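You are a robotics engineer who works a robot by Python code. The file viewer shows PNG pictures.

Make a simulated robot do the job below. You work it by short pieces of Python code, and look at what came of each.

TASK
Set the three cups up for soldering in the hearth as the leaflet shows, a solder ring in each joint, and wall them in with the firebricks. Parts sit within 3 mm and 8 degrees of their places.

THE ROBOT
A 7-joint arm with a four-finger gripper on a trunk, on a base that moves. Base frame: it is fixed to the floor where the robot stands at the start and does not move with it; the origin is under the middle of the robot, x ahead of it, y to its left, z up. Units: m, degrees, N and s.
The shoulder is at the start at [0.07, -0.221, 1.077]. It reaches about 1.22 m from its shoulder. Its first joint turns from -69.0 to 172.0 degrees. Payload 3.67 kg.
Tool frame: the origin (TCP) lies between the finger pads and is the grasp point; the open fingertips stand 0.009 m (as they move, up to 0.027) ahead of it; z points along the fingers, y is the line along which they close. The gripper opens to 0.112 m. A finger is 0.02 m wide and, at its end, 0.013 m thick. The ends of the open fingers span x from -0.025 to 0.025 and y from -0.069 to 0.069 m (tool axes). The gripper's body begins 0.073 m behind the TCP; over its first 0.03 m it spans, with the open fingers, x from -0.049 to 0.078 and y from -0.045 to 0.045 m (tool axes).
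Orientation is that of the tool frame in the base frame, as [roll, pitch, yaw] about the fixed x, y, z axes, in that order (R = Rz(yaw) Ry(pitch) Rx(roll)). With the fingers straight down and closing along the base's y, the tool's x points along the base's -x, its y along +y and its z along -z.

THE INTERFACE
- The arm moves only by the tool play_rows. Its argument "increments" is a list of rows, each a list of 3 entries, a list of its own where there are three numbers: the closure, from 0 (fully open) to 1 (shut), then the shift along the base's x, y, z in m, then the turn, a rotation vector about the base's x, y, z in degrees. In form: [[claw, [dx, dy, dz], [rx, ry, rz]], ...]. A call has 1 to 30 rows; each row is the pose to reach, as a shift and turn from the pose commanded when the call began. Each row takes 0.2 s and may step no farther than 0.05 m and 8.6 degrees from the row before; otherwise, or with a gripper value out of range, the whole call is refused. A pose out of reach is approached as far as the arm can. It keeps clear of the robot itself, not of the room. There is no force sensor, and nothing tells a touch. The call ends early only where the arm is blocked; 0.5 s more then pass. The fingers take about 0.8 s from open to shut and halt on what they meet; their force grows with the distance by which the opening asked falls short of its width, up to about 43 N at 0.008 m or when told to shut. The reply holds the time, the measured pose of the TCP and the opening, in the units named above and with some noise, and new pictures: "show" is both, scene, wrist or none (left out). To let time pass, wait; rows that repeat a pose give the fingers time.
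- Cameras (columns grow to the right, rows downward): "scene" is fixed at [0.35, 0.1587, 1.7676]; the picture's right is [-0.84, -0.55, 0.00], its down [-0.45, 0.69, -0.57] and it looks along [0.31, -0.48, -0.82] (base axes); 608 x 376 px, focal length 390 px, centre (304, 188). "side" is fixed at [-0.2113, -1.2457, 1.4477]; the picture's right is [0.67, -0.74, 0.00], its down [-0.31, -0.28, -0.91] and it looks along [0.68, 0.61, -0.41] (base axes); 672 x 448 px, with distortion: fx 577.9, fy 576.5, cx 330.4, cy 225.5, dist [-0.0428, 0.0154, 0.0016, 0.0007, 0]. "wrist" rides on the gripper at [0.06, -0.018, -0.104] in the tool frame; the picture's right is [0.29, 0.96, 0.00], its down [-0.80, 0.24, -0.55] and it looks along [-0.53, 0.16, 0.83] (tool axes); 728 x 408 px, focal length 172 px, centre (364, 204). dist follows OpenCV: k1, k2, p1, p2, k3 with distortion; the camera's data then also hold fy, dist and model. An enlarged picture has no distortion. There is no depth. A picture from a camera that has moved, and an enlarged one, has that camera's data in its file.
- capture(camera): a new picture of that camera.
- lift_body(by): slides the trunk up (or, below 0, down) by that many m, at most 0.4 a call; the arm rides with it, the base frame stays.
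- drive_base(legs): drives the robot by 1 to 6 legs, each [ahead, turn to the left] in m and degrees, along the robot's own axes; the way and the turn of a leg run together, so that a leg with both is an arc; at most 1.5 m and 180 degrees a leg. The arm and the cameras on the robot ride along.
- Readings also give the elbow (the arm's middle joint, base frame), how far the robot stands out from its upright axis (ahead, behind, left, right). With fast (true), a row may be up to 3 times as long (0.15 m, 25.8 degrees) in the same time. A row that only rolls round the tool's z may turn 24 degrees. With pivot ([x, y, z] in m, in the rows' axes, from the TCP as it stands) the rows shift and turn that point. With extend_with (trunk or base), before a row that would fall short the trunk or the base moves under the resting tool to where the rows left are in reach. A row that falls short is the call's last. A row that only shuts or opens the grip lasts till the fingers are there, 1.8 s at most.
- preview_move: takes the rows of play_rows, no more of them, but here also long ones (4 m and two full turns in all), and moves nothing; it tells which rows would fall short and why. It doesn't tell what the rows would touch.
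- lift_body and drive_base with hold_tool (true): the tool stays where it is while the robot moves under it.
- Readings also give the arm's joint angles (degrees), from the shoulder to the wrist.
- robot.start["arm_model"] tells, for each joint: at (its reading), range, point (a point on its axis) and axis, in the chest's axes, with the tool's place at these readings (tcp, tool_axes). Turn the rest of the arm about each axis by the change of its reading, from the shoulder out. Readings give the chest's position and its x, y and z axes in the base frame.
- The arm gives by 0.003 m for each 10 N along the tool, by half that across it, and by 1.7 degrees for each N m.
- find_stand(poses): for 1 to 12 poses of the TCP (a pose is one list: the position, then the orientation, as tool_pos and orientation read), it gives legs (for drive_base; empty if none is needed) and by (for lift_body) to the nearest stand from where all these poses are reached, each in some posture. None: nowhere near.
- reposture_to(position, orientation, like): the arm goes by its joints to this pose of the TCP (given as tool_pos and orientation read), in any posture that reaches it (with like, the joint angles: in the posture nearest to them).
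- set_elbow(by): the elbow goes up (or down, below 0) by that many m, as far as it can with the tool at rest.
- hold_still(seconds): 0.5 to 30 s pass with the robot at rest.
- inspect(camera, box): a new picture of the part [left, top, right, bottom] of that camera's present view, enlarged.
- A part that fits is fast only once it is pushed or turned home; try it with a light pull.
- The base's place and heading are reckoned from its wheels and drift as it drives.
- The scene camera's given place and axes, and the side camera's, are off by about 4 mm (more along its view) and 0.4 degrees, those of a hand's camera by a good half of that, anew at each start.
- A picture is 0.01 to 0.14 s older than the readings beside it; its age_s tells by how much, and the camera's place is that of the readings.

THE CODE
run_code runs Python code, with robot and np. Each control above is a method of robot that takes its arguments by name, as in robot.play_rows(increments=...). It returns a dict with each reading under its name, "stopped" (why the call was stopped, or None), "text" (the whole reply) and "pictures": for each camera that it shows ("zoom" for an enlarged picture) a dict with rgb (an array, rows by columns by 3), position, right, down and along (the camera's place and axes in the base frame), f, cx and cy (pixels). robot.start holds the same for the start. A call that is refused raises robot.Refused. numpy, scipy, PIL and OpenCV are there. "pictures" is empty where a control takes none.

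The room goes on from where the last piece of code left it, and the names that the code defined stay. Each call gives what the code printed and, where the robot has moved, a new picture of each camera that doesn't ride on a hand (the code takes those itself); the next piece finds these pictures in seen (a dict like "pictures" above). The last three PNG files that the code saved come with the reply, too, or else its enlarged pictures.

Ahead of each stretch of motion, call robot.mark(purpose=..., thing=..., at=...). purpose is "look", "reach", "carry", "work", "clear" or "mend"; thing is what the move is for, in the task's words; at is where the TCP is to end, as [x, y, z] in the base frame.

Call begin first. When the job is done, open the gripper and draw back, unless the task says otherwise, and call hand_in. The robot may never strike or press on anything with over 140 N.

Request:
begin()

```text
The code runs in /workdir/runs/start0.
time_s: 0.0
tool_pos: [0.4925, -0.542, 1.0804]
orientation: [-179.9, 0.1, -179.9]
gripper_width: 0.112
joint angles: [169.6, 5.2, -37.9, 118.2, 3.1, -50.5, -40.1]
elbow: [0.1908, -0.2912, 1.5762]
trunk travel left (down, up): [-0.525, 0.315]
robot x, y, heading: [-0.0007, 0.0009, 0.1]
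stands out: [0.564, 0.28, 0.3, 0.621]
chest position: [-0.0002, -0.0015, 1.0768]
chest axes: [[1.0, 0.0, -0.0001], [0.0, 1.0, 0.0004], [0.0001, -0.0004, 1.0]]
at 0 s; pictures: scene, side
```

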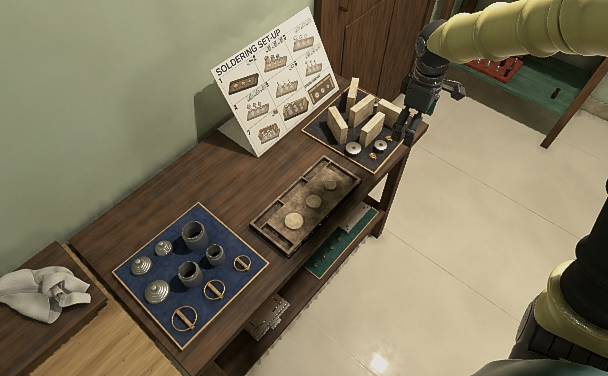

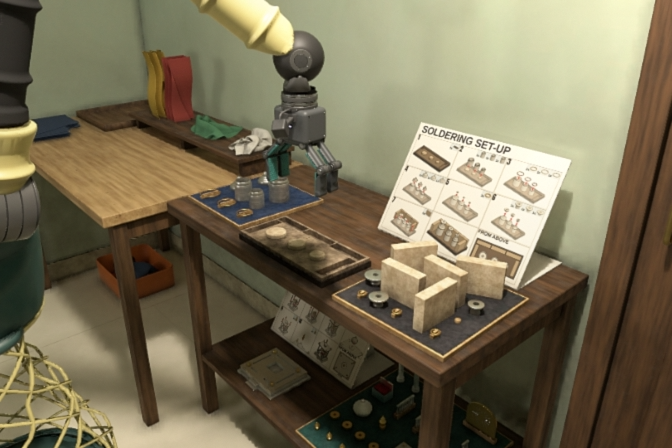

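```python
print(robot.start.keys())
for k,v in robot.start.items():
    if k not in('pictures','text'): print(k,v)
from PIL import Image
import cv2
def save(p,name,scale=1):
    im=Image.fromarray(p['rgb'])
    if scale!=1: im=im.resize((int(im.width*scale),int(im.height*scale)),Image.LANCZOS)
    im.save(name)
def zoom(cam,box,name=None):
    r=robot.inspect(camera=cam,box=box)
    p=r['pictures']['zoom']
    if name: save(p,name)
    return p
z=zoom('side',[370,110,580,300],'leaf_side.png')
print({k:v for k,v in z.items() if k!='rgb'},z['rgb'].shape)
z=zoom('scene',[205,0,345,160],'leaf_scene.png')
print({k:v for k,v in z.items() if k!='rgb'},z['rgb'].shape)
```

```text
dict_keys(['stopped', 'text', 'time_s', 'tool_pos', 'orientation', 'gripper_width', 'joint angles', 'elbow', 'trunk travel left (down, up)', 'robot x, y, heading', 'stands out', 'chest position', 'chest axes', 'pictures', 'arm_model'])
stopped None
time_s 0.0
tool_pos [0.4925, -0.542, 1.0804]
orientation [-179.9, 0.1, -179.9]
gripper_width 0.112
joint angles [169.6, 5.2, -37.9, 118.2, 3.1, -50.5, -40.1]
elbow [0.1908, -0.2912, 1.5762]
trunk travel left (down, up) [-0.525, 0.315]
robot x, y, heading [-0.0007, 0.0009, 0.1]
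stands out [0.564, 0.28, 0.3, 0.621]
chest position [-0.0002, -0.0015, 1.0768]
chest axes [[1.0, 0.0, -0.0001], [0.0, 1.0, 0.0004], [0.0001, -0.0004, 1.0]]
arm_model {'at': [169.6, 5.15, -37.92, 118.17, 3.07, -50.52, -40.12], 'range': [[-66.0, 170.0], [-23.0, 147.0], [-147.0, 147.0], [2.0, 144.0], [-164.0, 164.0], [-115.0, 115.0], [-172.0, 172.0]], 'point': [[0.0699, -0.1357, 0.0001], [0.0699, -0.221, 0.0002], [0.0979, -0.235, 0.153], [0.1914, -0.2899, 0.5024], [0.301, -0.3798, 0.433], [0.4937, -0.5421, 0.2255], [0.4937, -0.5422, 0.1705]], 'axis': [[0.0, -1.0, 0.0004], [0.9836, -0.0001, -0.1805], [0.1798, -0.0894, 0.9796], [0.6173, 0.7856, -0.0416], [0.5904, -0.4975, -0.6356], [-0.6443, -0.7648, 0.0002], [0.0001, -0.0004, -1.0]], 'slides': [False, False, False, False, False, False, False], 'tcp': [0.4938, -0.5422, 0.004], 'tool_axes': [[-1.0, -0.0001, -0.0001], [-0.0001, 1.0, -0.0004], [0.0001, -0.0004, -1.0]]}
{'position': array([-0.2113, -1.2457,  1.4477]), 'right': array([ 0.6674, -0.7447,  0.    ]), 'down': array([-0.3091, -0.277 , -0.9098]), 'along': array([ 0.6776,  0.6072, -0.415 ]), 'f': 1347.6, 'cx': -3.9, 'cy': 272.9, 'age_s': 0.09} (448, 672, 3)
{'position': array([0.35  , 0.1587, 1.7676]), 'right': array([-0.8355, -0.5496,  0.    ]), 'down': array([-0.4509,  0.6854, -0.5718]), 'along': array([ 0.3142, -0.4777, -0.8204]), 'f': 917.4, 'cx': 372.1, 'cy': 441.8, 'age_s': 0.069} (376, 608, 3)
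at 0 s; pictures: leaf_side.png, leaf_scene.png
```

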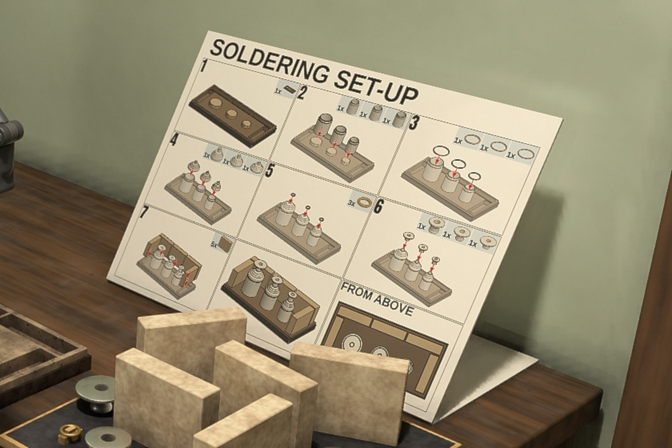

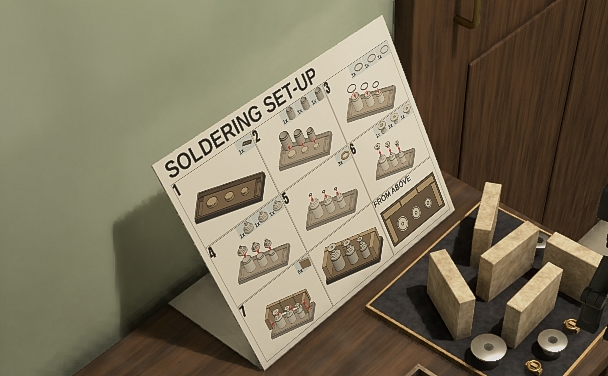

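```python
def mosaic(ps,cols,name,scale=1):
    ims=[p['rgb'] if isinstance(p,dict) else p for p in ps]
    h,w=ims[0].shape[:2]
    rows=(len(ims)+cols-1)//cols
    M=np.zeros((rows*h,cols*w,3),np.uint8)
    for i,im in enumerate(ims):
        M[(i//cols)*h:(i//cols+1)*h,(i%cols)*w:(i%cols+1)*w]=im
    im=Image.fromarray(M)
    if scale!=1: im=im.resize((int(im.width*scale),int(im.height*scale)),Image.LANCZOS)
    im.save(name)
def zb(cam,cx,cy,mag=6):
    W,H={'side':(672,448),'scene':(608,376),'wrist':(728,408)}[cam]
    w=W/mag;h=H/mag
    l=min(max(cx-w/2,0),W-w);t=min(max(cy-h/2,0),H-h)
    return zoom(cam,[int(round(l)),int(round(t)),int(round(l+w)),int(round(t+h))])
mosaic([zb('side',450,160,8),zb('side',515,175,8),zb('side',435,200,8),zb('side',500,215,8)],2,'a.png')
mosaic([zb('side',415,225,8),zb('side',465,245,8),zb('scene',272,115,9),zb('scene',312,92,9)][:2],2,'b.png')
mosaic([zb('scene',272,120,9),zb('scene',312,92,9),zb('scene',275,60,9),zb('scene',300,55,9)],2,'c.png')
```

```text
at 0 s; pictures: a.png, b.png, c.png
```

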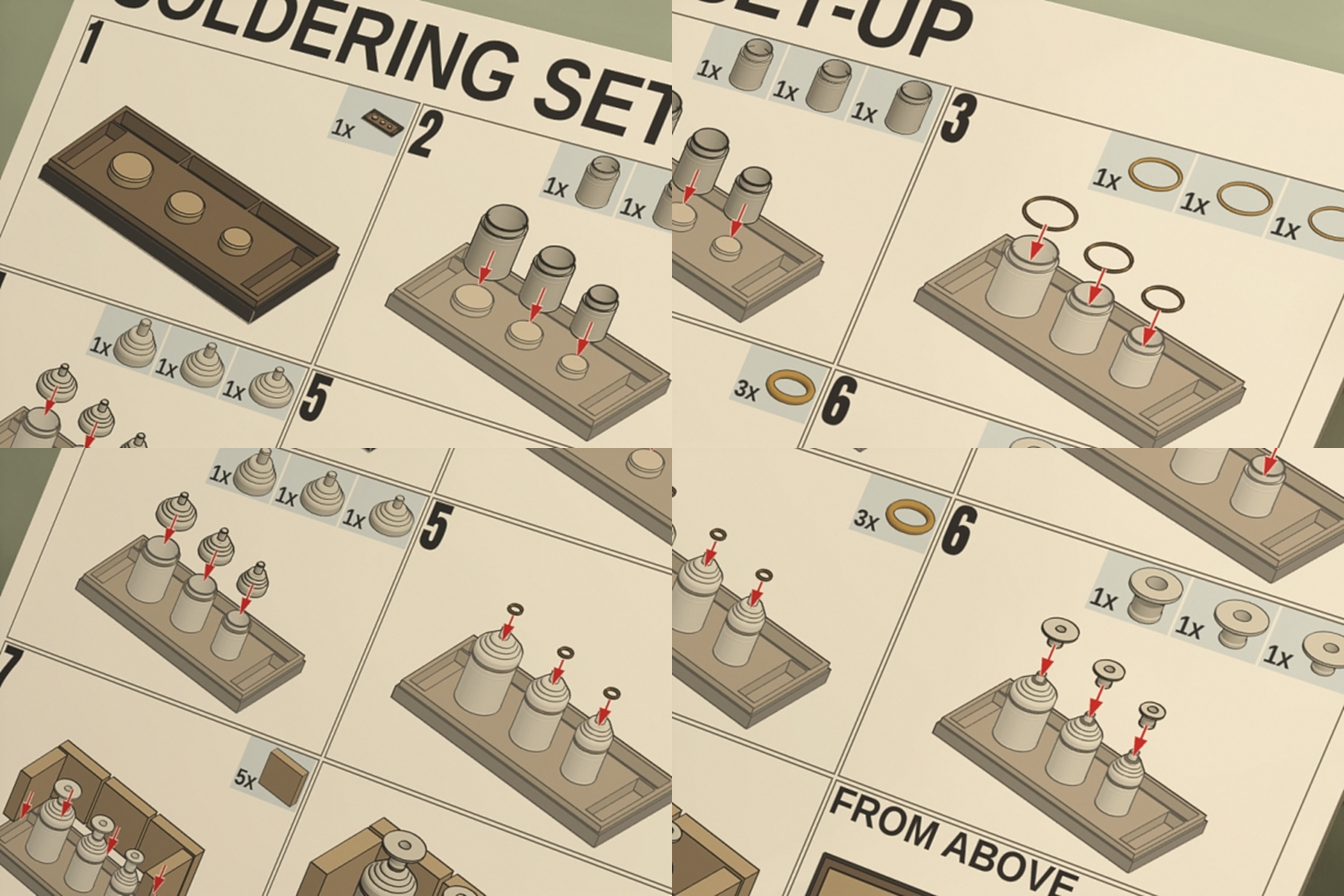

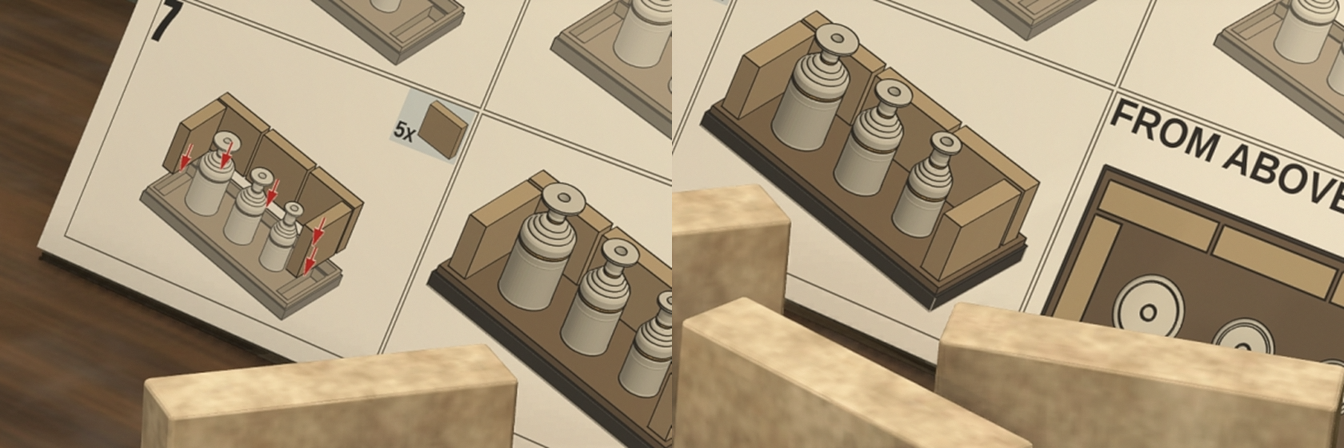

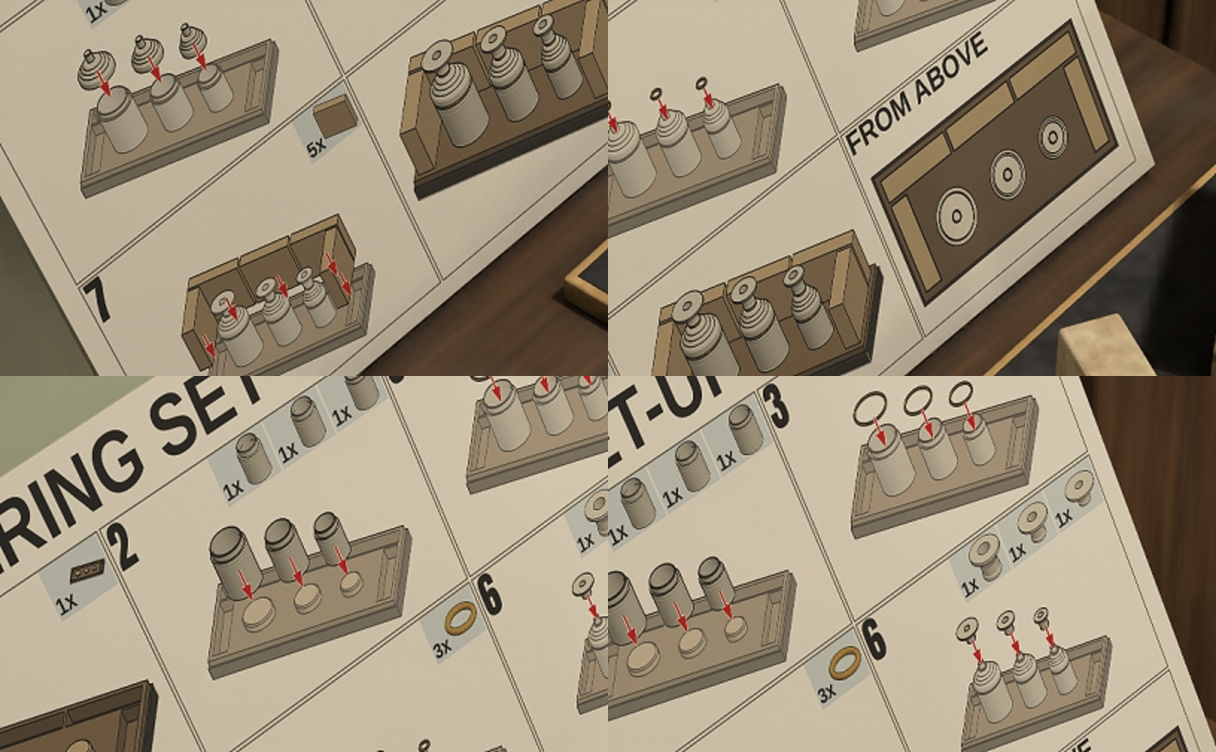

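```python
mosaic([zb('scene',190,275,3),zb('scene',305,205,3),zb('scene',360,125,3),zb('scene',365,150,6)],2,'a.png')
mosaic([zb('side',255,200,4),zb('side',305,250,4),zb('side',430,300,3),zb('side',395,300,6)],2,'b.png')
w=robot.capture(camera='wrist'); p=w['pictures']['wrist']; save(p,'w.png',1.5); print({k:v for k,v in p.items() if k!='rgb'})
```

```text
{'position': array([ 0.4342, -0.5612,  1.1819]), 'right': array([-0.289 ,  0.9574,  0.0011]), 'down': array([0.7974, 0.2401, 0.5537]), 'along': array([ 0.5298,  0.161 , -0.8327]), 'f': 172.3, 'cx': 364.0, 'cy': 204.0, 'age_s': 0.085}
at 0 s; pictures: a.png, b.png, w.png
```

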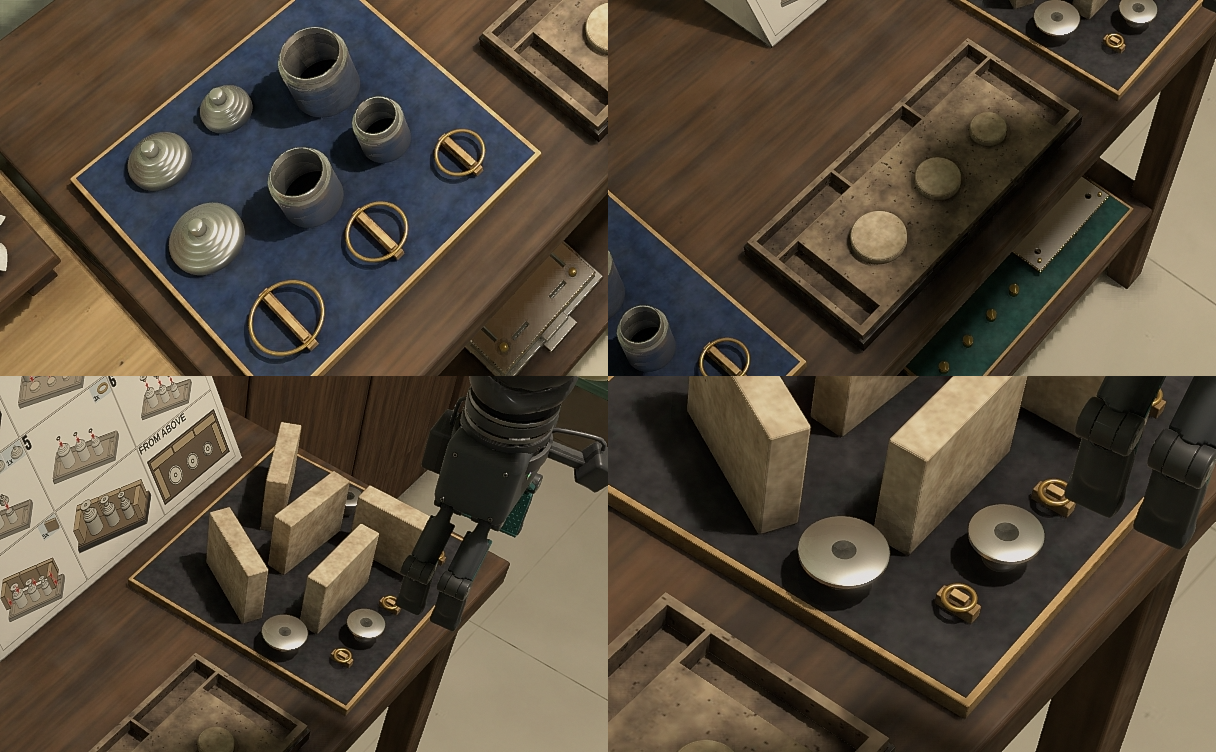

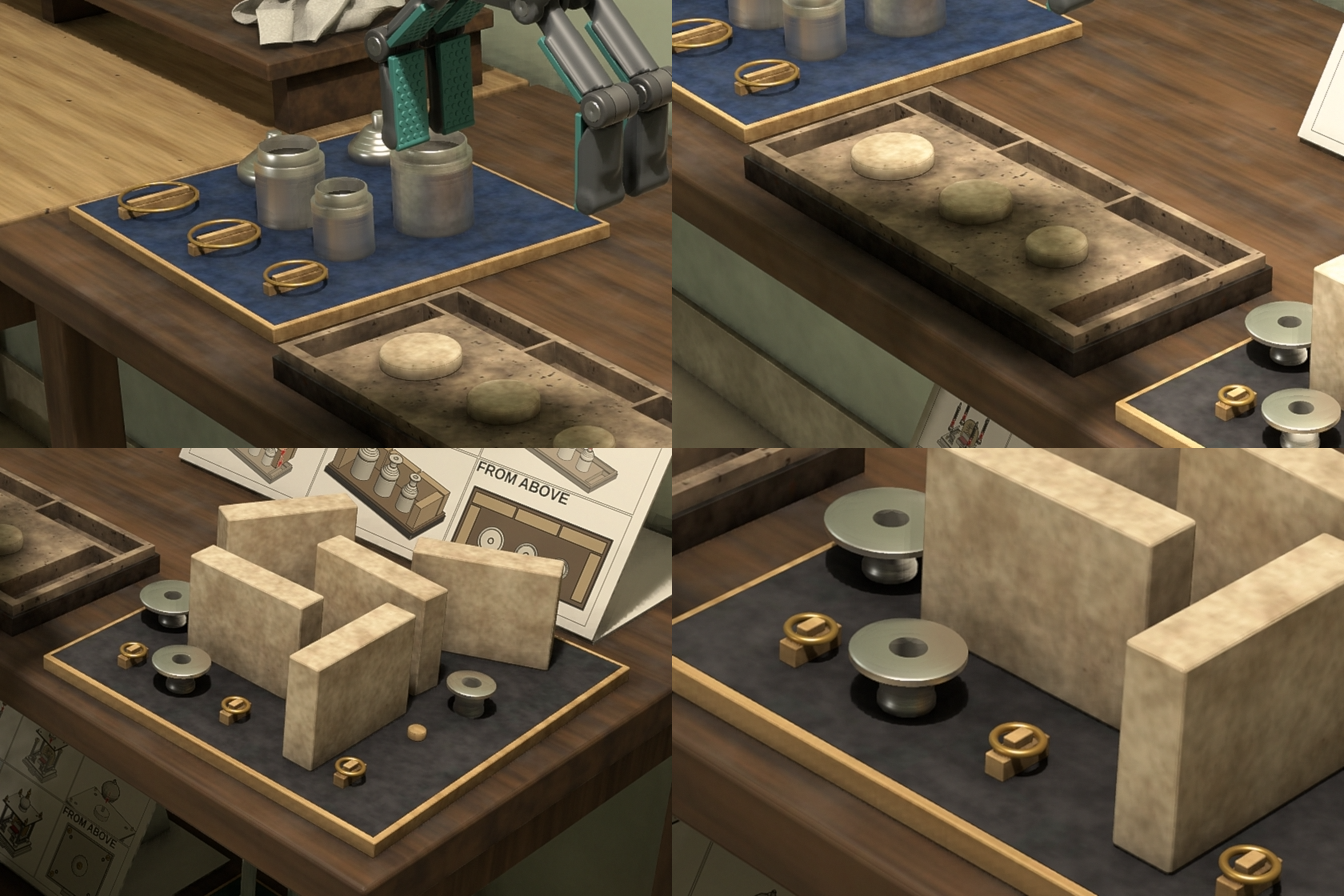

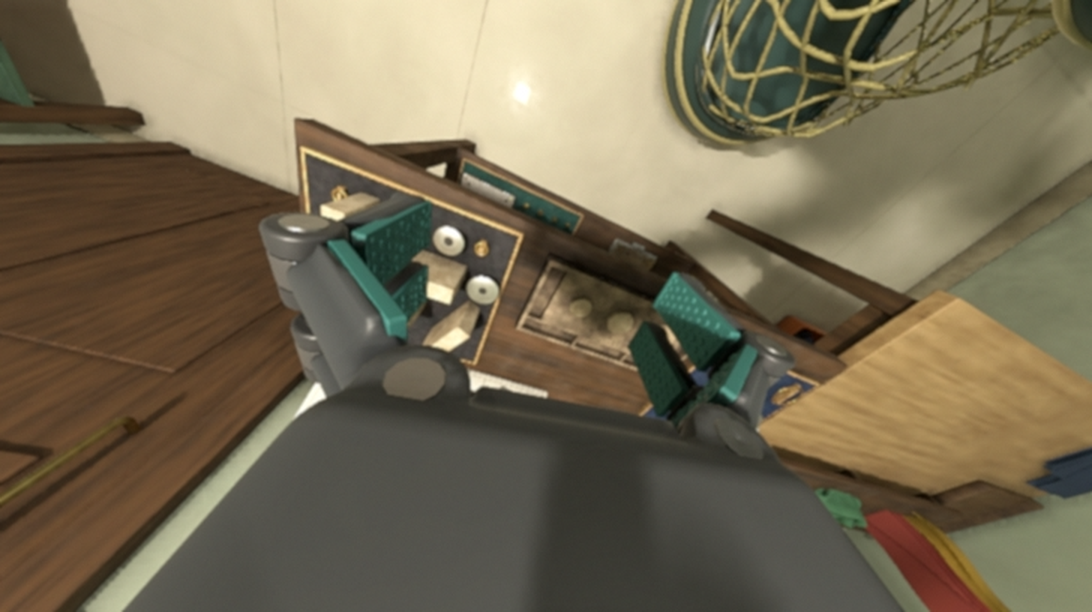

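```python
mosaic([zb('side',460,315,8),zb('side',375,290,8),zb('side',225,203,8),zb('side',265,190,8)],2,'a.png')
mosaic([zb('scene',195,245,8),zb('scene',155,270,8),zb('scene',195,305,8),zb('scene',228,275,8)],2,'b.png')
mosaic([zb('scene',372,150,10),zb('scene',385,112,8),zb('side',300,170,6),zb('side',300,120,4)][:2],2,'c.png')
```

```text
at 0 s; pictures: a.png, b.png, c.png
```

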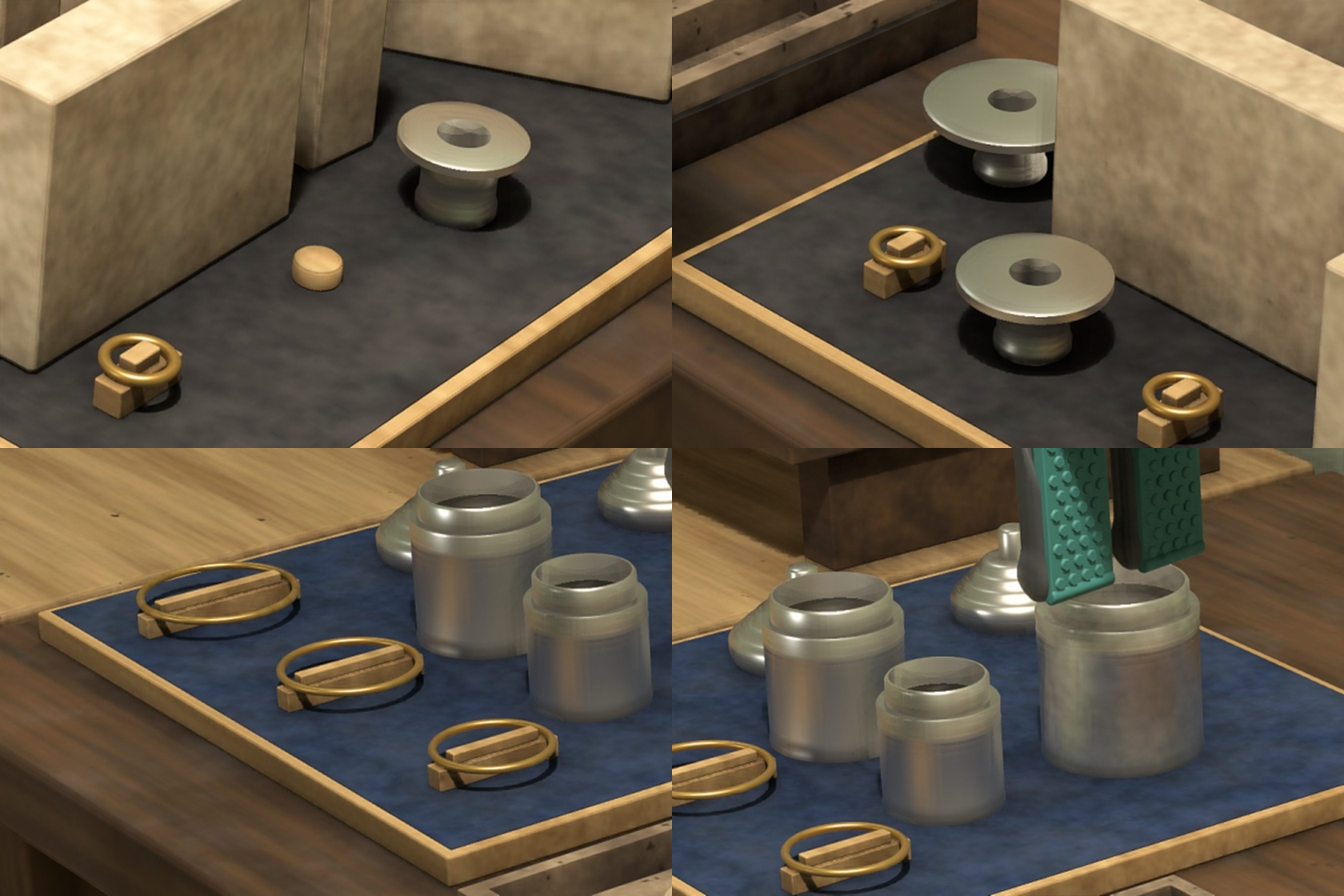

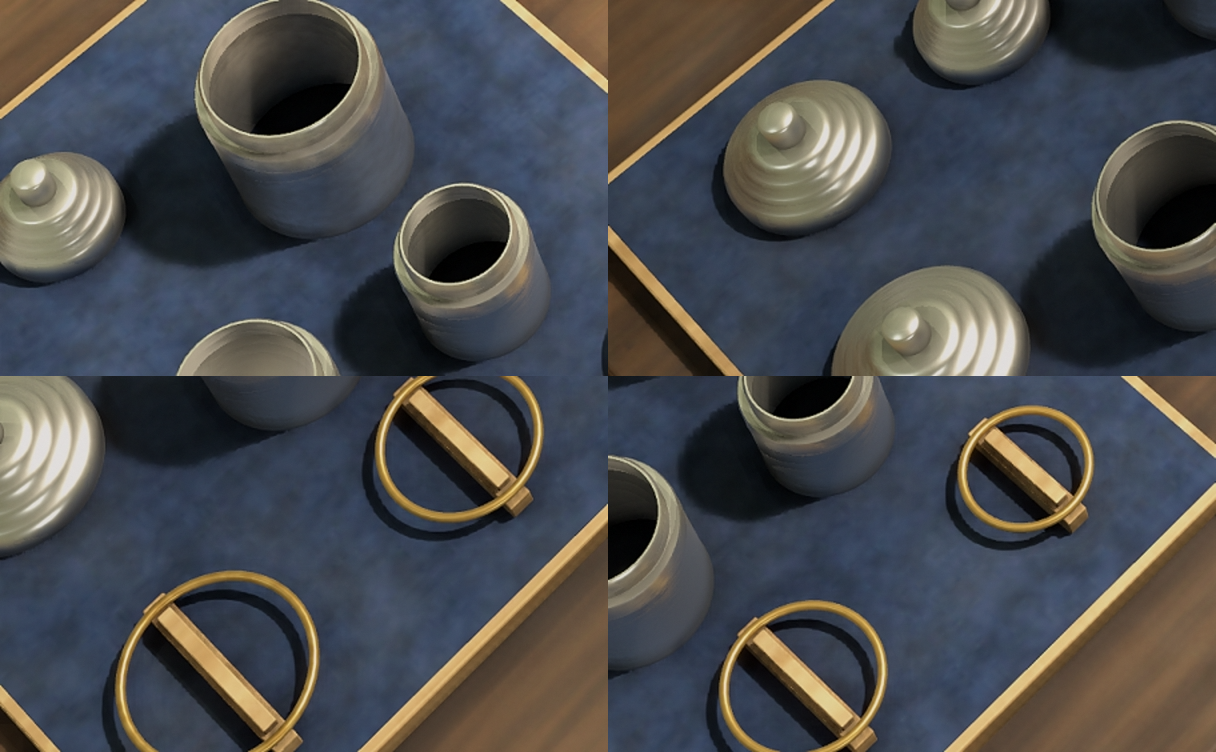

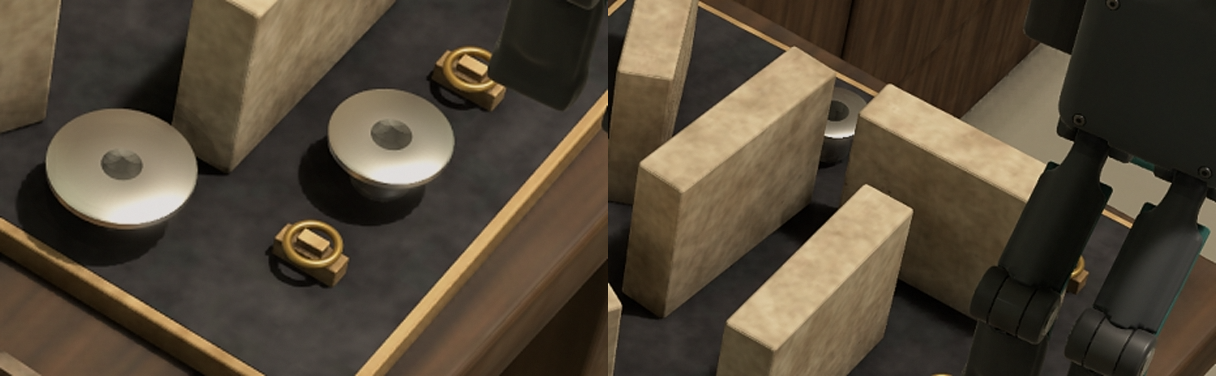

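```python
import pickle, os
from scipy.spatial.transform import Rotation as Rot
from scipy.optimize import least_squares
from scipy import ndimage as ndi
SZ={'side':(672,448),'scene':(608,376),'wrist':(728,408)}
z=zoom('side',[200,180,312,255]); print({k:v for k,v in z.items() if k!='rgb'})
z=zoom('side',[312,180,424,255]); print({k:v for k,v in z.items() if k!='rgb'})
z=zoom('scene',[200,180,301,243]); print({k:v for k,v in z.items() if k!='rgb'})
z=zoom('wrist',[200,180,321,248]); print({k:v for k,v in z.items() if k!='rgb'}); save(z,'a.png')
for c in ['scene','side']:
    print({k:v for k,v in robot.start['pictures'][c].items() if k!='rgb'})
print(robot.start['text'])
```

```text
{'position': array([-0.2113, -1.2457,  1.4477]), 'right': array([ 0.6674, -0.7447,  0.    ]), 'down': array([-0.3091, -0.277 , -0.9098]), 'along': array([ 0.6776,  0.6072, -0.415 ]), 'f': 3434.6, 'cx': 779.4, 'cy': 272.0, 'age_s': 0.09}
{'position': array([-0.2113, -1.2457,  1.4477]), 'right': array([ 0.6674, -0.7447,  0.    ]), 'down': array([-0.3091, -0.277 , -0.9098]), 'along': array([ 0.6776,  0.6072, -0.415 ]), 'f': 3438.4, 'cx': 111.9, 'cy': 271.7, 'age_s': 0.09}
{'position': array([0.35  , 0.1587, 1.7676]), 'right': array([-0.8355, -0.5496,  0.    ]), 'down': array([-0.4509,  0.6854, -0.5718]), 'along': array([ 0.3142, -0.4777, -0.8204]), 'f': 2330.0, 'cx': 623.3, 'cy': 47.7, 'age_s': 0.069}
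{'position': array([ 0.4342, -0.5612,  1.1819]), 'right': array([-0.289 ,  0.9574,  0.0011]), 'down': array([0.7974, 0.2401, 0.5537]), 'along': array([ 0.5298,  0.161 , -0.8327]), 'f': 1033.7, 'cx': 985.0, 'cy': 144.0, 'age_s': 0.085}
{'position': array([0.35  , 0.1587, 1.7676]), 'right': array([-0.8355, -0.5496,  0.    ]), 'down': array([-0.4509,  0.6854, -0.5718]), 'along': array([ 0.3142, -0.4777, -0.8204]), 'f': 390.4, 'cx': 304.0, 'cy': 188.0, 'age_s': 0.069}
{'position': array([-0.2113, -1.2457,  1.4477]), 'right': array([ 0.6674, -0.7447,  0.    ]), 'down': array([-0.3091, -0.277 , -0.9098]), 'along': array([ 0.6776,  0.6072, -0.415 ]), 'f': 577.9, 'cx': 330.4, 'cy': 225.5, 'fy': 576.5, 'dist': array([-0.0428,  0.0154,  0.0016,  0.0007,  0.    ]), 'model': 'radial', 'age_s': 0.09}
time_s: 0.0
tool_pos: [0.4925, -0.542, 1.0804]
orientation: [-179.9, 0.1, -179.9]
gripper_width: 0.112
joint angles: [169.6, 5.2, -37.9, 118.2, 3.1, -50.5, -40.1]
elbow: [0.1908, -0.2912, 1.5762]
trunk travel left (down, up): [-0.525, 0.315]
robot x, y, heading: [-0.0007, 0.0009, 0.1]
stands out: [0.564, 0.28, 0.3, 0.621]
chest position: [-0.0002, -0.0015, 1.0768]
chest axes: [[1.0, 0.0, -0.0001], [0.0, 1.0, 0.0004], [0.0001, -0.0004, 1.0]]
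at 0 s; pictures: a.png
```

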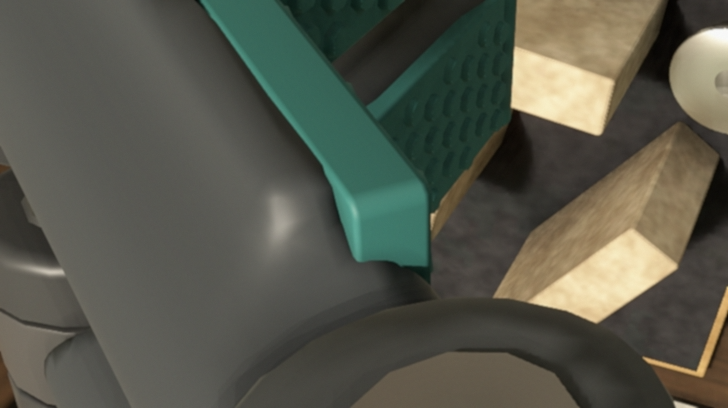

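```python
lib=r'''
import numpy as np, cv2, pickle
from PIL import Image, ImageDraw
from scipy.spatial.transform import Rotation as Rot
from scipy.optimize import least_squares
from scipy import ndimage as ndi
SZ={'side':(672,448),'scene':(608,376),'wrist':(728,408)}
F0={'side':577.2,'scene':390.4,'wrist':172.3}
C0={'side':(330.4,225.5),'scene':(304.,188.),'wrist':(364.,204.)}
CORR={'side':np.zeros(6),'scene':np.zeros(6),'wrist':np.zeros(6)}  # in camera axes: dpos(m), drot(rad)
def orth(M):
    u,s,vt=np.linalg.svd(M); return u@vt
class View:
    def __init__(s,name,p,rgb=None):
        s.name=name; s.p0=np.array(p['position'],float)
        s.R0=orth(np.array([p['right'],p['down'],p['along']],float))
        s.f=float(p['f']); s.cx=float(p['cx']); s.cy=float(p['cy'])
        s.rgb=p['rgb'] if rgb is None else rgb
        s.extra=np.zeros(6)
    def pose(s,c=None):
        c=(CORR[s.name] if c is None else c)+s.extra
        return s.p0+s.R0.T@c[:3], Rot.from_rotvec(c[3:]).as_matrix().T@s.R0
    def proj(s,P,c=None):
        p,R=s.pose(c); q=(np.asarray(P,float)-p)@R.T
        return np.stack([s.f*q[...,0]/q[...,2]+s.cx, s.f*q[...,1]/q[...,2]+s.cy],-1)
    def ray(s,uv,c=None):
        p,R=s.pose(c); uv=np.asarray(uv,float)
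        d=np.stack([(uv[...,0]-s.cx)/s.f,(uv[...,1]-s.cy)/s.f,np.ones(uv.shape[:-1])],-1)@R
        return p,d/np.linalg.norm(d,axis=-1,keepdims=True)
    def onz(s,uv,z,c=None):
        p,d=s.ray(uv,c); t=(z-p[2])/d[...,2]
        return p+d*t[...,None]
    def crop(s,l,t,r,b):
        import copy
        v=copy.copy(s); l=max(int(l),0);t=max(int(t),0)
        v.rgb=s.rgb[t:int(b),l:int(r)]; v.cx=s.cx-l; v.cy=s.cy-t; return v
def tri(obs):
    A=np.zeros((3,3));b=np.zeros(3)
    for v,uv in obs:
        p,d=v.ray(uv); M=np.eye(3)-np.outer(d,d); A+=M; b+=M@p
    P=np.linalg.solve(A,b)
    return P,[np.round(v.proj(P)-np.array(uv),1) for v,uv in obs]
def stitch(robot,cam,box,mag=6):
    W,H=SZ[cam]; l,t,r,b=box
    f=F0[cam]*mag; cx=(C0[cam][0]-l)*mag; cy=(C0[cam][1]-t)*mag
    ow,oh=int((r-l)*mag),int((b-t)*mag)
    acc=np.zeros((oh,ow,3),np.float32); wt=np.zeros((oh,ow),np.float32)
    tw,th=int(W/mag),int(H/mag)
    m=6 if cam=='side' else 2
    nx=max(1,int(np.ceil((r-l+2*m-tw)/(tw-2*m-2)))+1); ny=max(1,int(np.ceil((b-t+2*m-th)/(th-2*m-2)))+1)
    xs=np.linspace(l-m,r+m-tw,nx) if nx>1 else [(l+r-tw)/2]
    ys=np.linspace(t-m,b+m-th,ny) if ny>1 else [(t+b-th)/2]
    win=np.outer(np.minimum(np.minimum(np.arange(H),np.arange(H)[::-1]),20),np.minimum(np.minimum(np.arange(W),np.arange(W)[::-1]),20)).astype(np.float32)
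    for y in ys:
        for x in xs:
            x0=int(min(max(round(x),0),W-tw)); y0=int(min(max(round(y),0),H-th))
            rr=robot.inspect(camera=cam,box=[x0,y0,x0+tw,y0+th]); p=rr['pictures']['zoom']
            k=p['f']/f
            M=np.array([[k,0,k*(0.5-cx)+p['cx']-0.5],[0,k,k*(0.5-cy)+p['cy']-0.5]])
            fl=cv2.INTER_CUBIC|cv2.WARP_INVERSE_MAP
            w=cv2.warpAffine(win,M,(ow,oh),flags=cv2.INTER_LINEAR|cv2.WARP_INVERSE_MAP)
            acc+=cv2.warpAffine(p['rgb'].astype(np.float32),M,(ow,oh),flags=fl,borderMode=cv2.BORDER_REPLICATE)*w[...,None]; wt+=w
    img=np.clip(acc/np.maximum(wt,1e-6)[...,None],0,255).astype(np.uint8)
    q=dict(p); q.update(f=f,cx=cx,cy=cy,rgb=img)
    return View(cam,q)
def show(v,name,box=None,scale=1,curves=(),pts=(),grid=50,gamma=1.0,ret=False):
    im=v.rgb
    if box is None: box=(0,0,im.shape[1],im.shape[0])
    l,t,r,b=[int(round(x)) for x in box]
    sub=np.zeros((b-t,r-l,3),np.uint8)
    l2,t2,r2,b2=max(l,0),max(t,0),min(r,im.shape[1]),min(b,im.shape[0])
    if r2>l2 and b2>t2: sub[t2-t:b2-t,l2-l:r2-l]=im[t2:b2,l2:r2]
    if gamma!=1: sub=(255*(sub/255.)**gamma).astype(np.uint8)
    I=Image.fromarray(sub).resize((int((r-l)*scale),int((b-t)*scale)),Image.BICUBIC)
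    D=ImageDraw.Draw(I)
    cols=[(255,0,0),(0,255,0),(0,200,255),(255,0,255),(255,255,0)]
    for i,c in enumerate(curves):
        uv=(v.proj(c)-[l,t])*scale-0.5
        for q in uv: D.point((round(q[0]),round(q[1])),fill=cols[i%5])
    for P in pts:
        q=((v.proj(P) if len(P)==3 else np.array(P))-[l,t])*scale-0.5
        D.line([(q[0]-4,q[1]),(q[0]+4,q[1])],fill=(255,0,0));D.line([(q[0],q[1]-4),(q[0],q[1]+4)],fill=(255,0,0))
    if grid:
        for x in range((l//grid+1)*grid,r,grid):
            X=(x-l)*scale; D.line([(X,0),(X,6)],fill=(255,255,0)); D.text((X+2,6),str(x),fill=(255,255,0))
        for y in range((t//grid+1)*grid,b,grid):
            Y=(y-t)*scale; D.line([(0,Y),(6,Y)],fill=(255,255,0)); D.text((8,Y-5),str(y),fill=(255,255,0))
    if ret: return np.array(I)
    I.save(name)
def tile(ims,cols,name):
    h=max(i.shape[0] for i in ims); w=max(i.shape[1] for i in ims)
    rows=(len(ims)+cols-1)//cols
    M=np.zeros((rows*h,cols*w,3),np.uint8)
    for i,im in enumerate(ims):
        M[(i//cols)*h:(i//cols)*h+im.shape[0],(i%cols)*w:(i%cols)*w+im.shape[1]]=im
    Image.fromarray(M).save(name)
def circ(c,r,n=120,a0=0,a1=360):
    a=np.radians(np.linspace(a0,a1,n)); return np.array(c)+np.stack([r*np.cos(a),r*np.sin(a),0*a],-1)
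def seg(a,b,n=60):
    return np.array(a)+np.linspace(0,1,n)[:,None]*(np.array(b)-np.array(a))
'''
open('lib.py','w').write(lib); exec(lib)
import time
t=time.time()
SC=stitch(robot,'scene',[100,60,440,360]); SD=stitch(robot,'side',[160,130,550,380])
WR0=stitch(robot,'wrist',[180,70,560,290])
print(time.time()-t,SC.rgb.shape,SD.rgb.shape)
show(SC,'a.png',scale=0.6,grid=100); show(SD,'b.png',scale=0.6,grid=100); show(WR0,'c.png',scale=0.6,grid=100)
```

```text
90.61840891838074 (1800, 2040, 3) (1500, 2340, 3)
at 0 s; pictures: a.png, b.png, c.png
```

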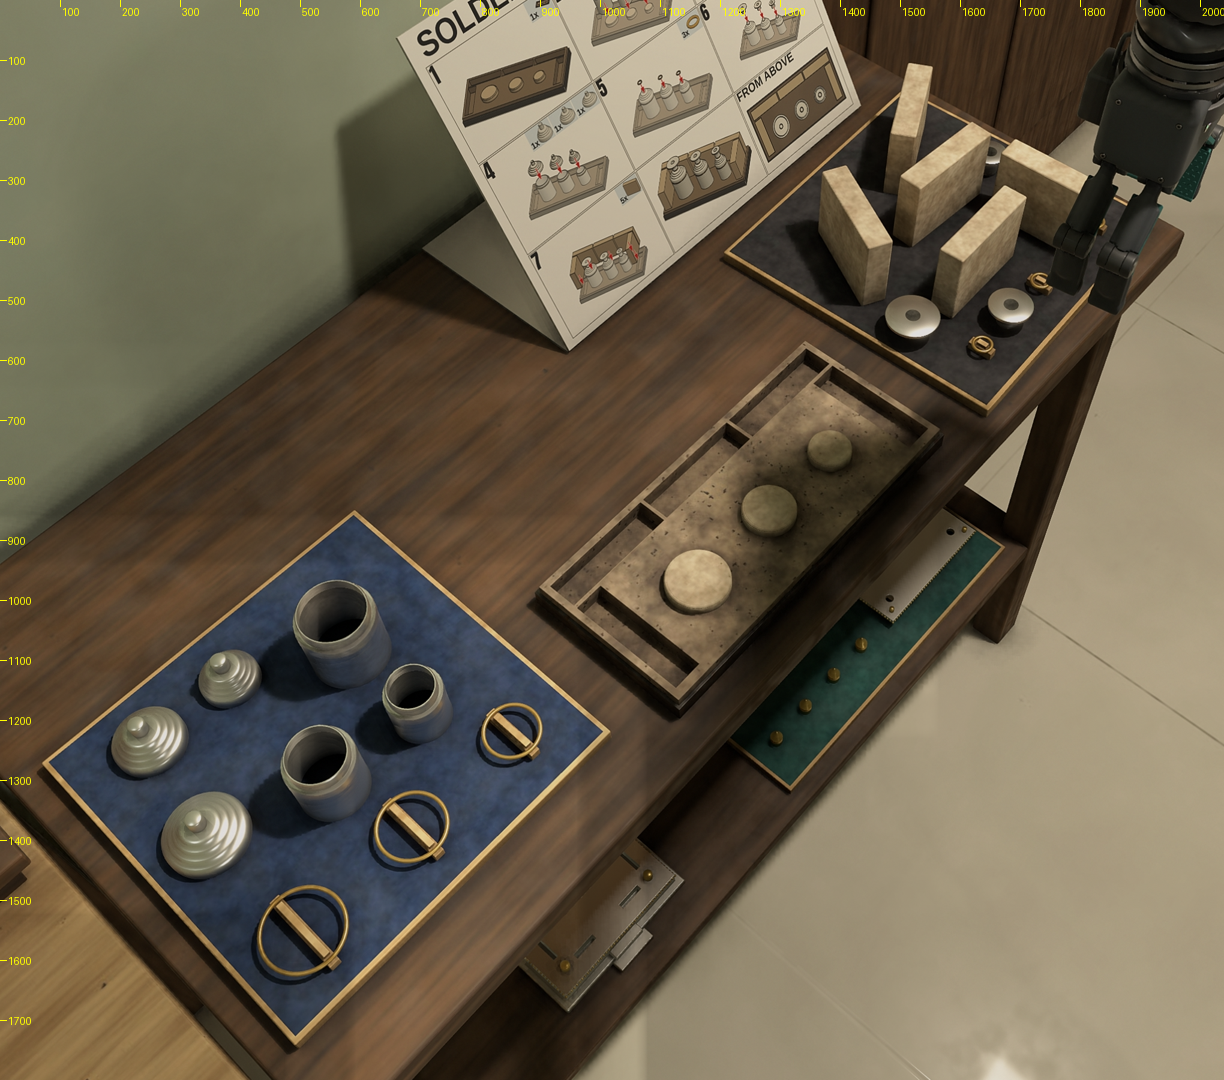

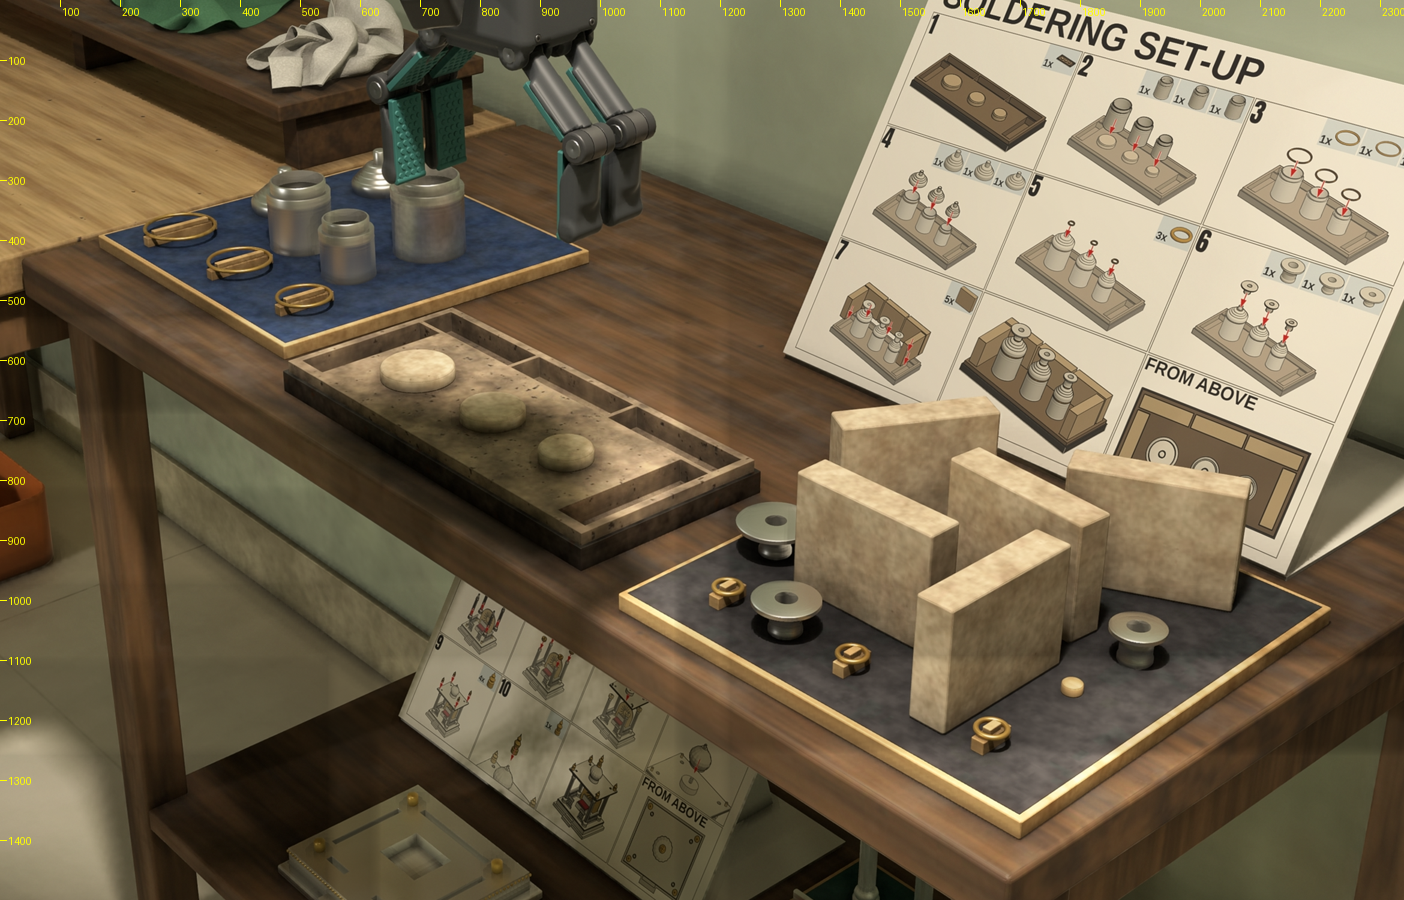

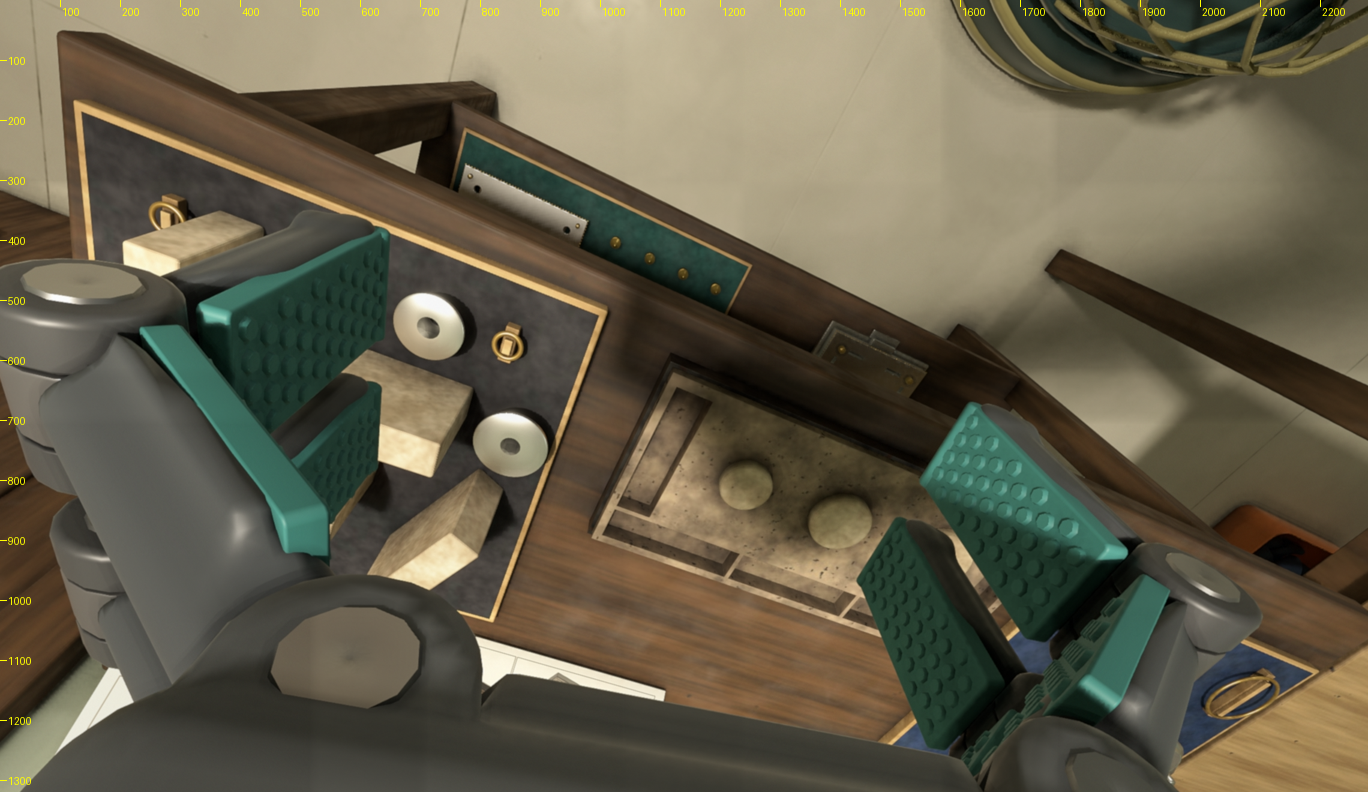

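```python
k=1/0.6
approx={
 'blueFR':dict(sc=(609,731),sd=(285,347)),
 'blueFL':dict(sc=(297,1044),sd=(100,235),wr=(1318,672)),
 'blueBR':dict(sc=(354,511),sd=(588,250)),
 'greyFL':dict(sc=(987,411),sd=(619,594),wr=(607,310)),
 'greyFR':dict(sd=(1021,823),wr=(74,100)),
 'greyBL':dict(sc=(724,254),wr=(493,621)),
 'hFL':dict(sc=(679,703),sd=(284,360)),
 'hFR':dict(sc=(939,427),sd=(582,537),wr=(672,366)),
 'hBR':dict(sc=(805,342),sd=(754,461),wr=(591,538)),
 'hBL':dict(sc=(537,587),sd=(451,310)),
 'leafL':dict(sc=(569,350),sd=(784,353)),
 'tabFR':dict(sc=(1184,233),sd=(1016,880),wr=(59,31)),
}
V={'sc':SC,'sd':SD,'wr':WR0}
ims=[]
for n,d in approx.items():
    P,res=tri([(V[c],np.array(uv)*k) for c,uv in d.items()]); print(n,P.round(4),res)
    for c,uv in d.items():
        u,v=np.round(np.array(uv)*k)
        im=show(V[c],None,box=(u-25,v-25,u+25,v+25),scale=5,grid=10,ret=True,gamma=0.7)
        I=Image.fromarray(im); ImageDraw.Draw(I).text((100,235),n+' '+c,fill=(0,255,0)); ims.append(np.array(I))
tile(ims[:15],5,'a.png'); tile(ims[15:],5,'b.png')
```

```text
blueFR [ 0.6584 -0.1448  0.815 ] [array([1., 2.]), array([ 1.9, -1.1])]
blueFL [0.6979 0.1386 0.8135] [array([2.5, 2. ]), array([1.6, 5.3]), array([4.4, 6.2])]
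blueBR [ 0.9419 -0.1851  0.8172] [array([0.5, 1.1]), array([ 0.9, -0.8])]
greyFL [ 0.5618 -0.5571  0.8149] [array([5. , 1.6]), array([-0.3,  3. ]), array([0.1, 9.5])]
greyFR [ 0.5335 -0.8428  0.8143] [array([-5.2,  3.6]), array([-4.8,  4. ])]
greyBL [ 0.8515 -0.5871  0.8087] [array([1. , 4.3]), array([-3.4,  3.8])]
hFL [ 0.6243 -0.1859  0.8292] [array([1., 2.]), array([ 2. , -1.1])]
hFR [ 0.5822 -0.5104  0.8264] [array([8.3, 5.7]), array([2.2, 2.5]), array([-1.3, 14. ])]
hBR [ 0.7258 -0.5273  0.8267] [array([3.6, 2.4]), array([1.3, 3.6]), array([0.5, 7.2])]
hBL [ 0.7698 -0.2057  0.827 ] [array([1.9, 4.3]), array([ 4. , -2.8])]
leafL [ 0.9019 -0.4169  0.8106] [array([0.7, 2. ]), array([ 1.9, -1.7])]
tabFR [ 0.5085 -0.8556  0.8012] [array([0.8, 1.8]), array([-8.7,  5.2]), array([-10.5,   8.8])]
at 0 s; pictures: a.png, b.png
```

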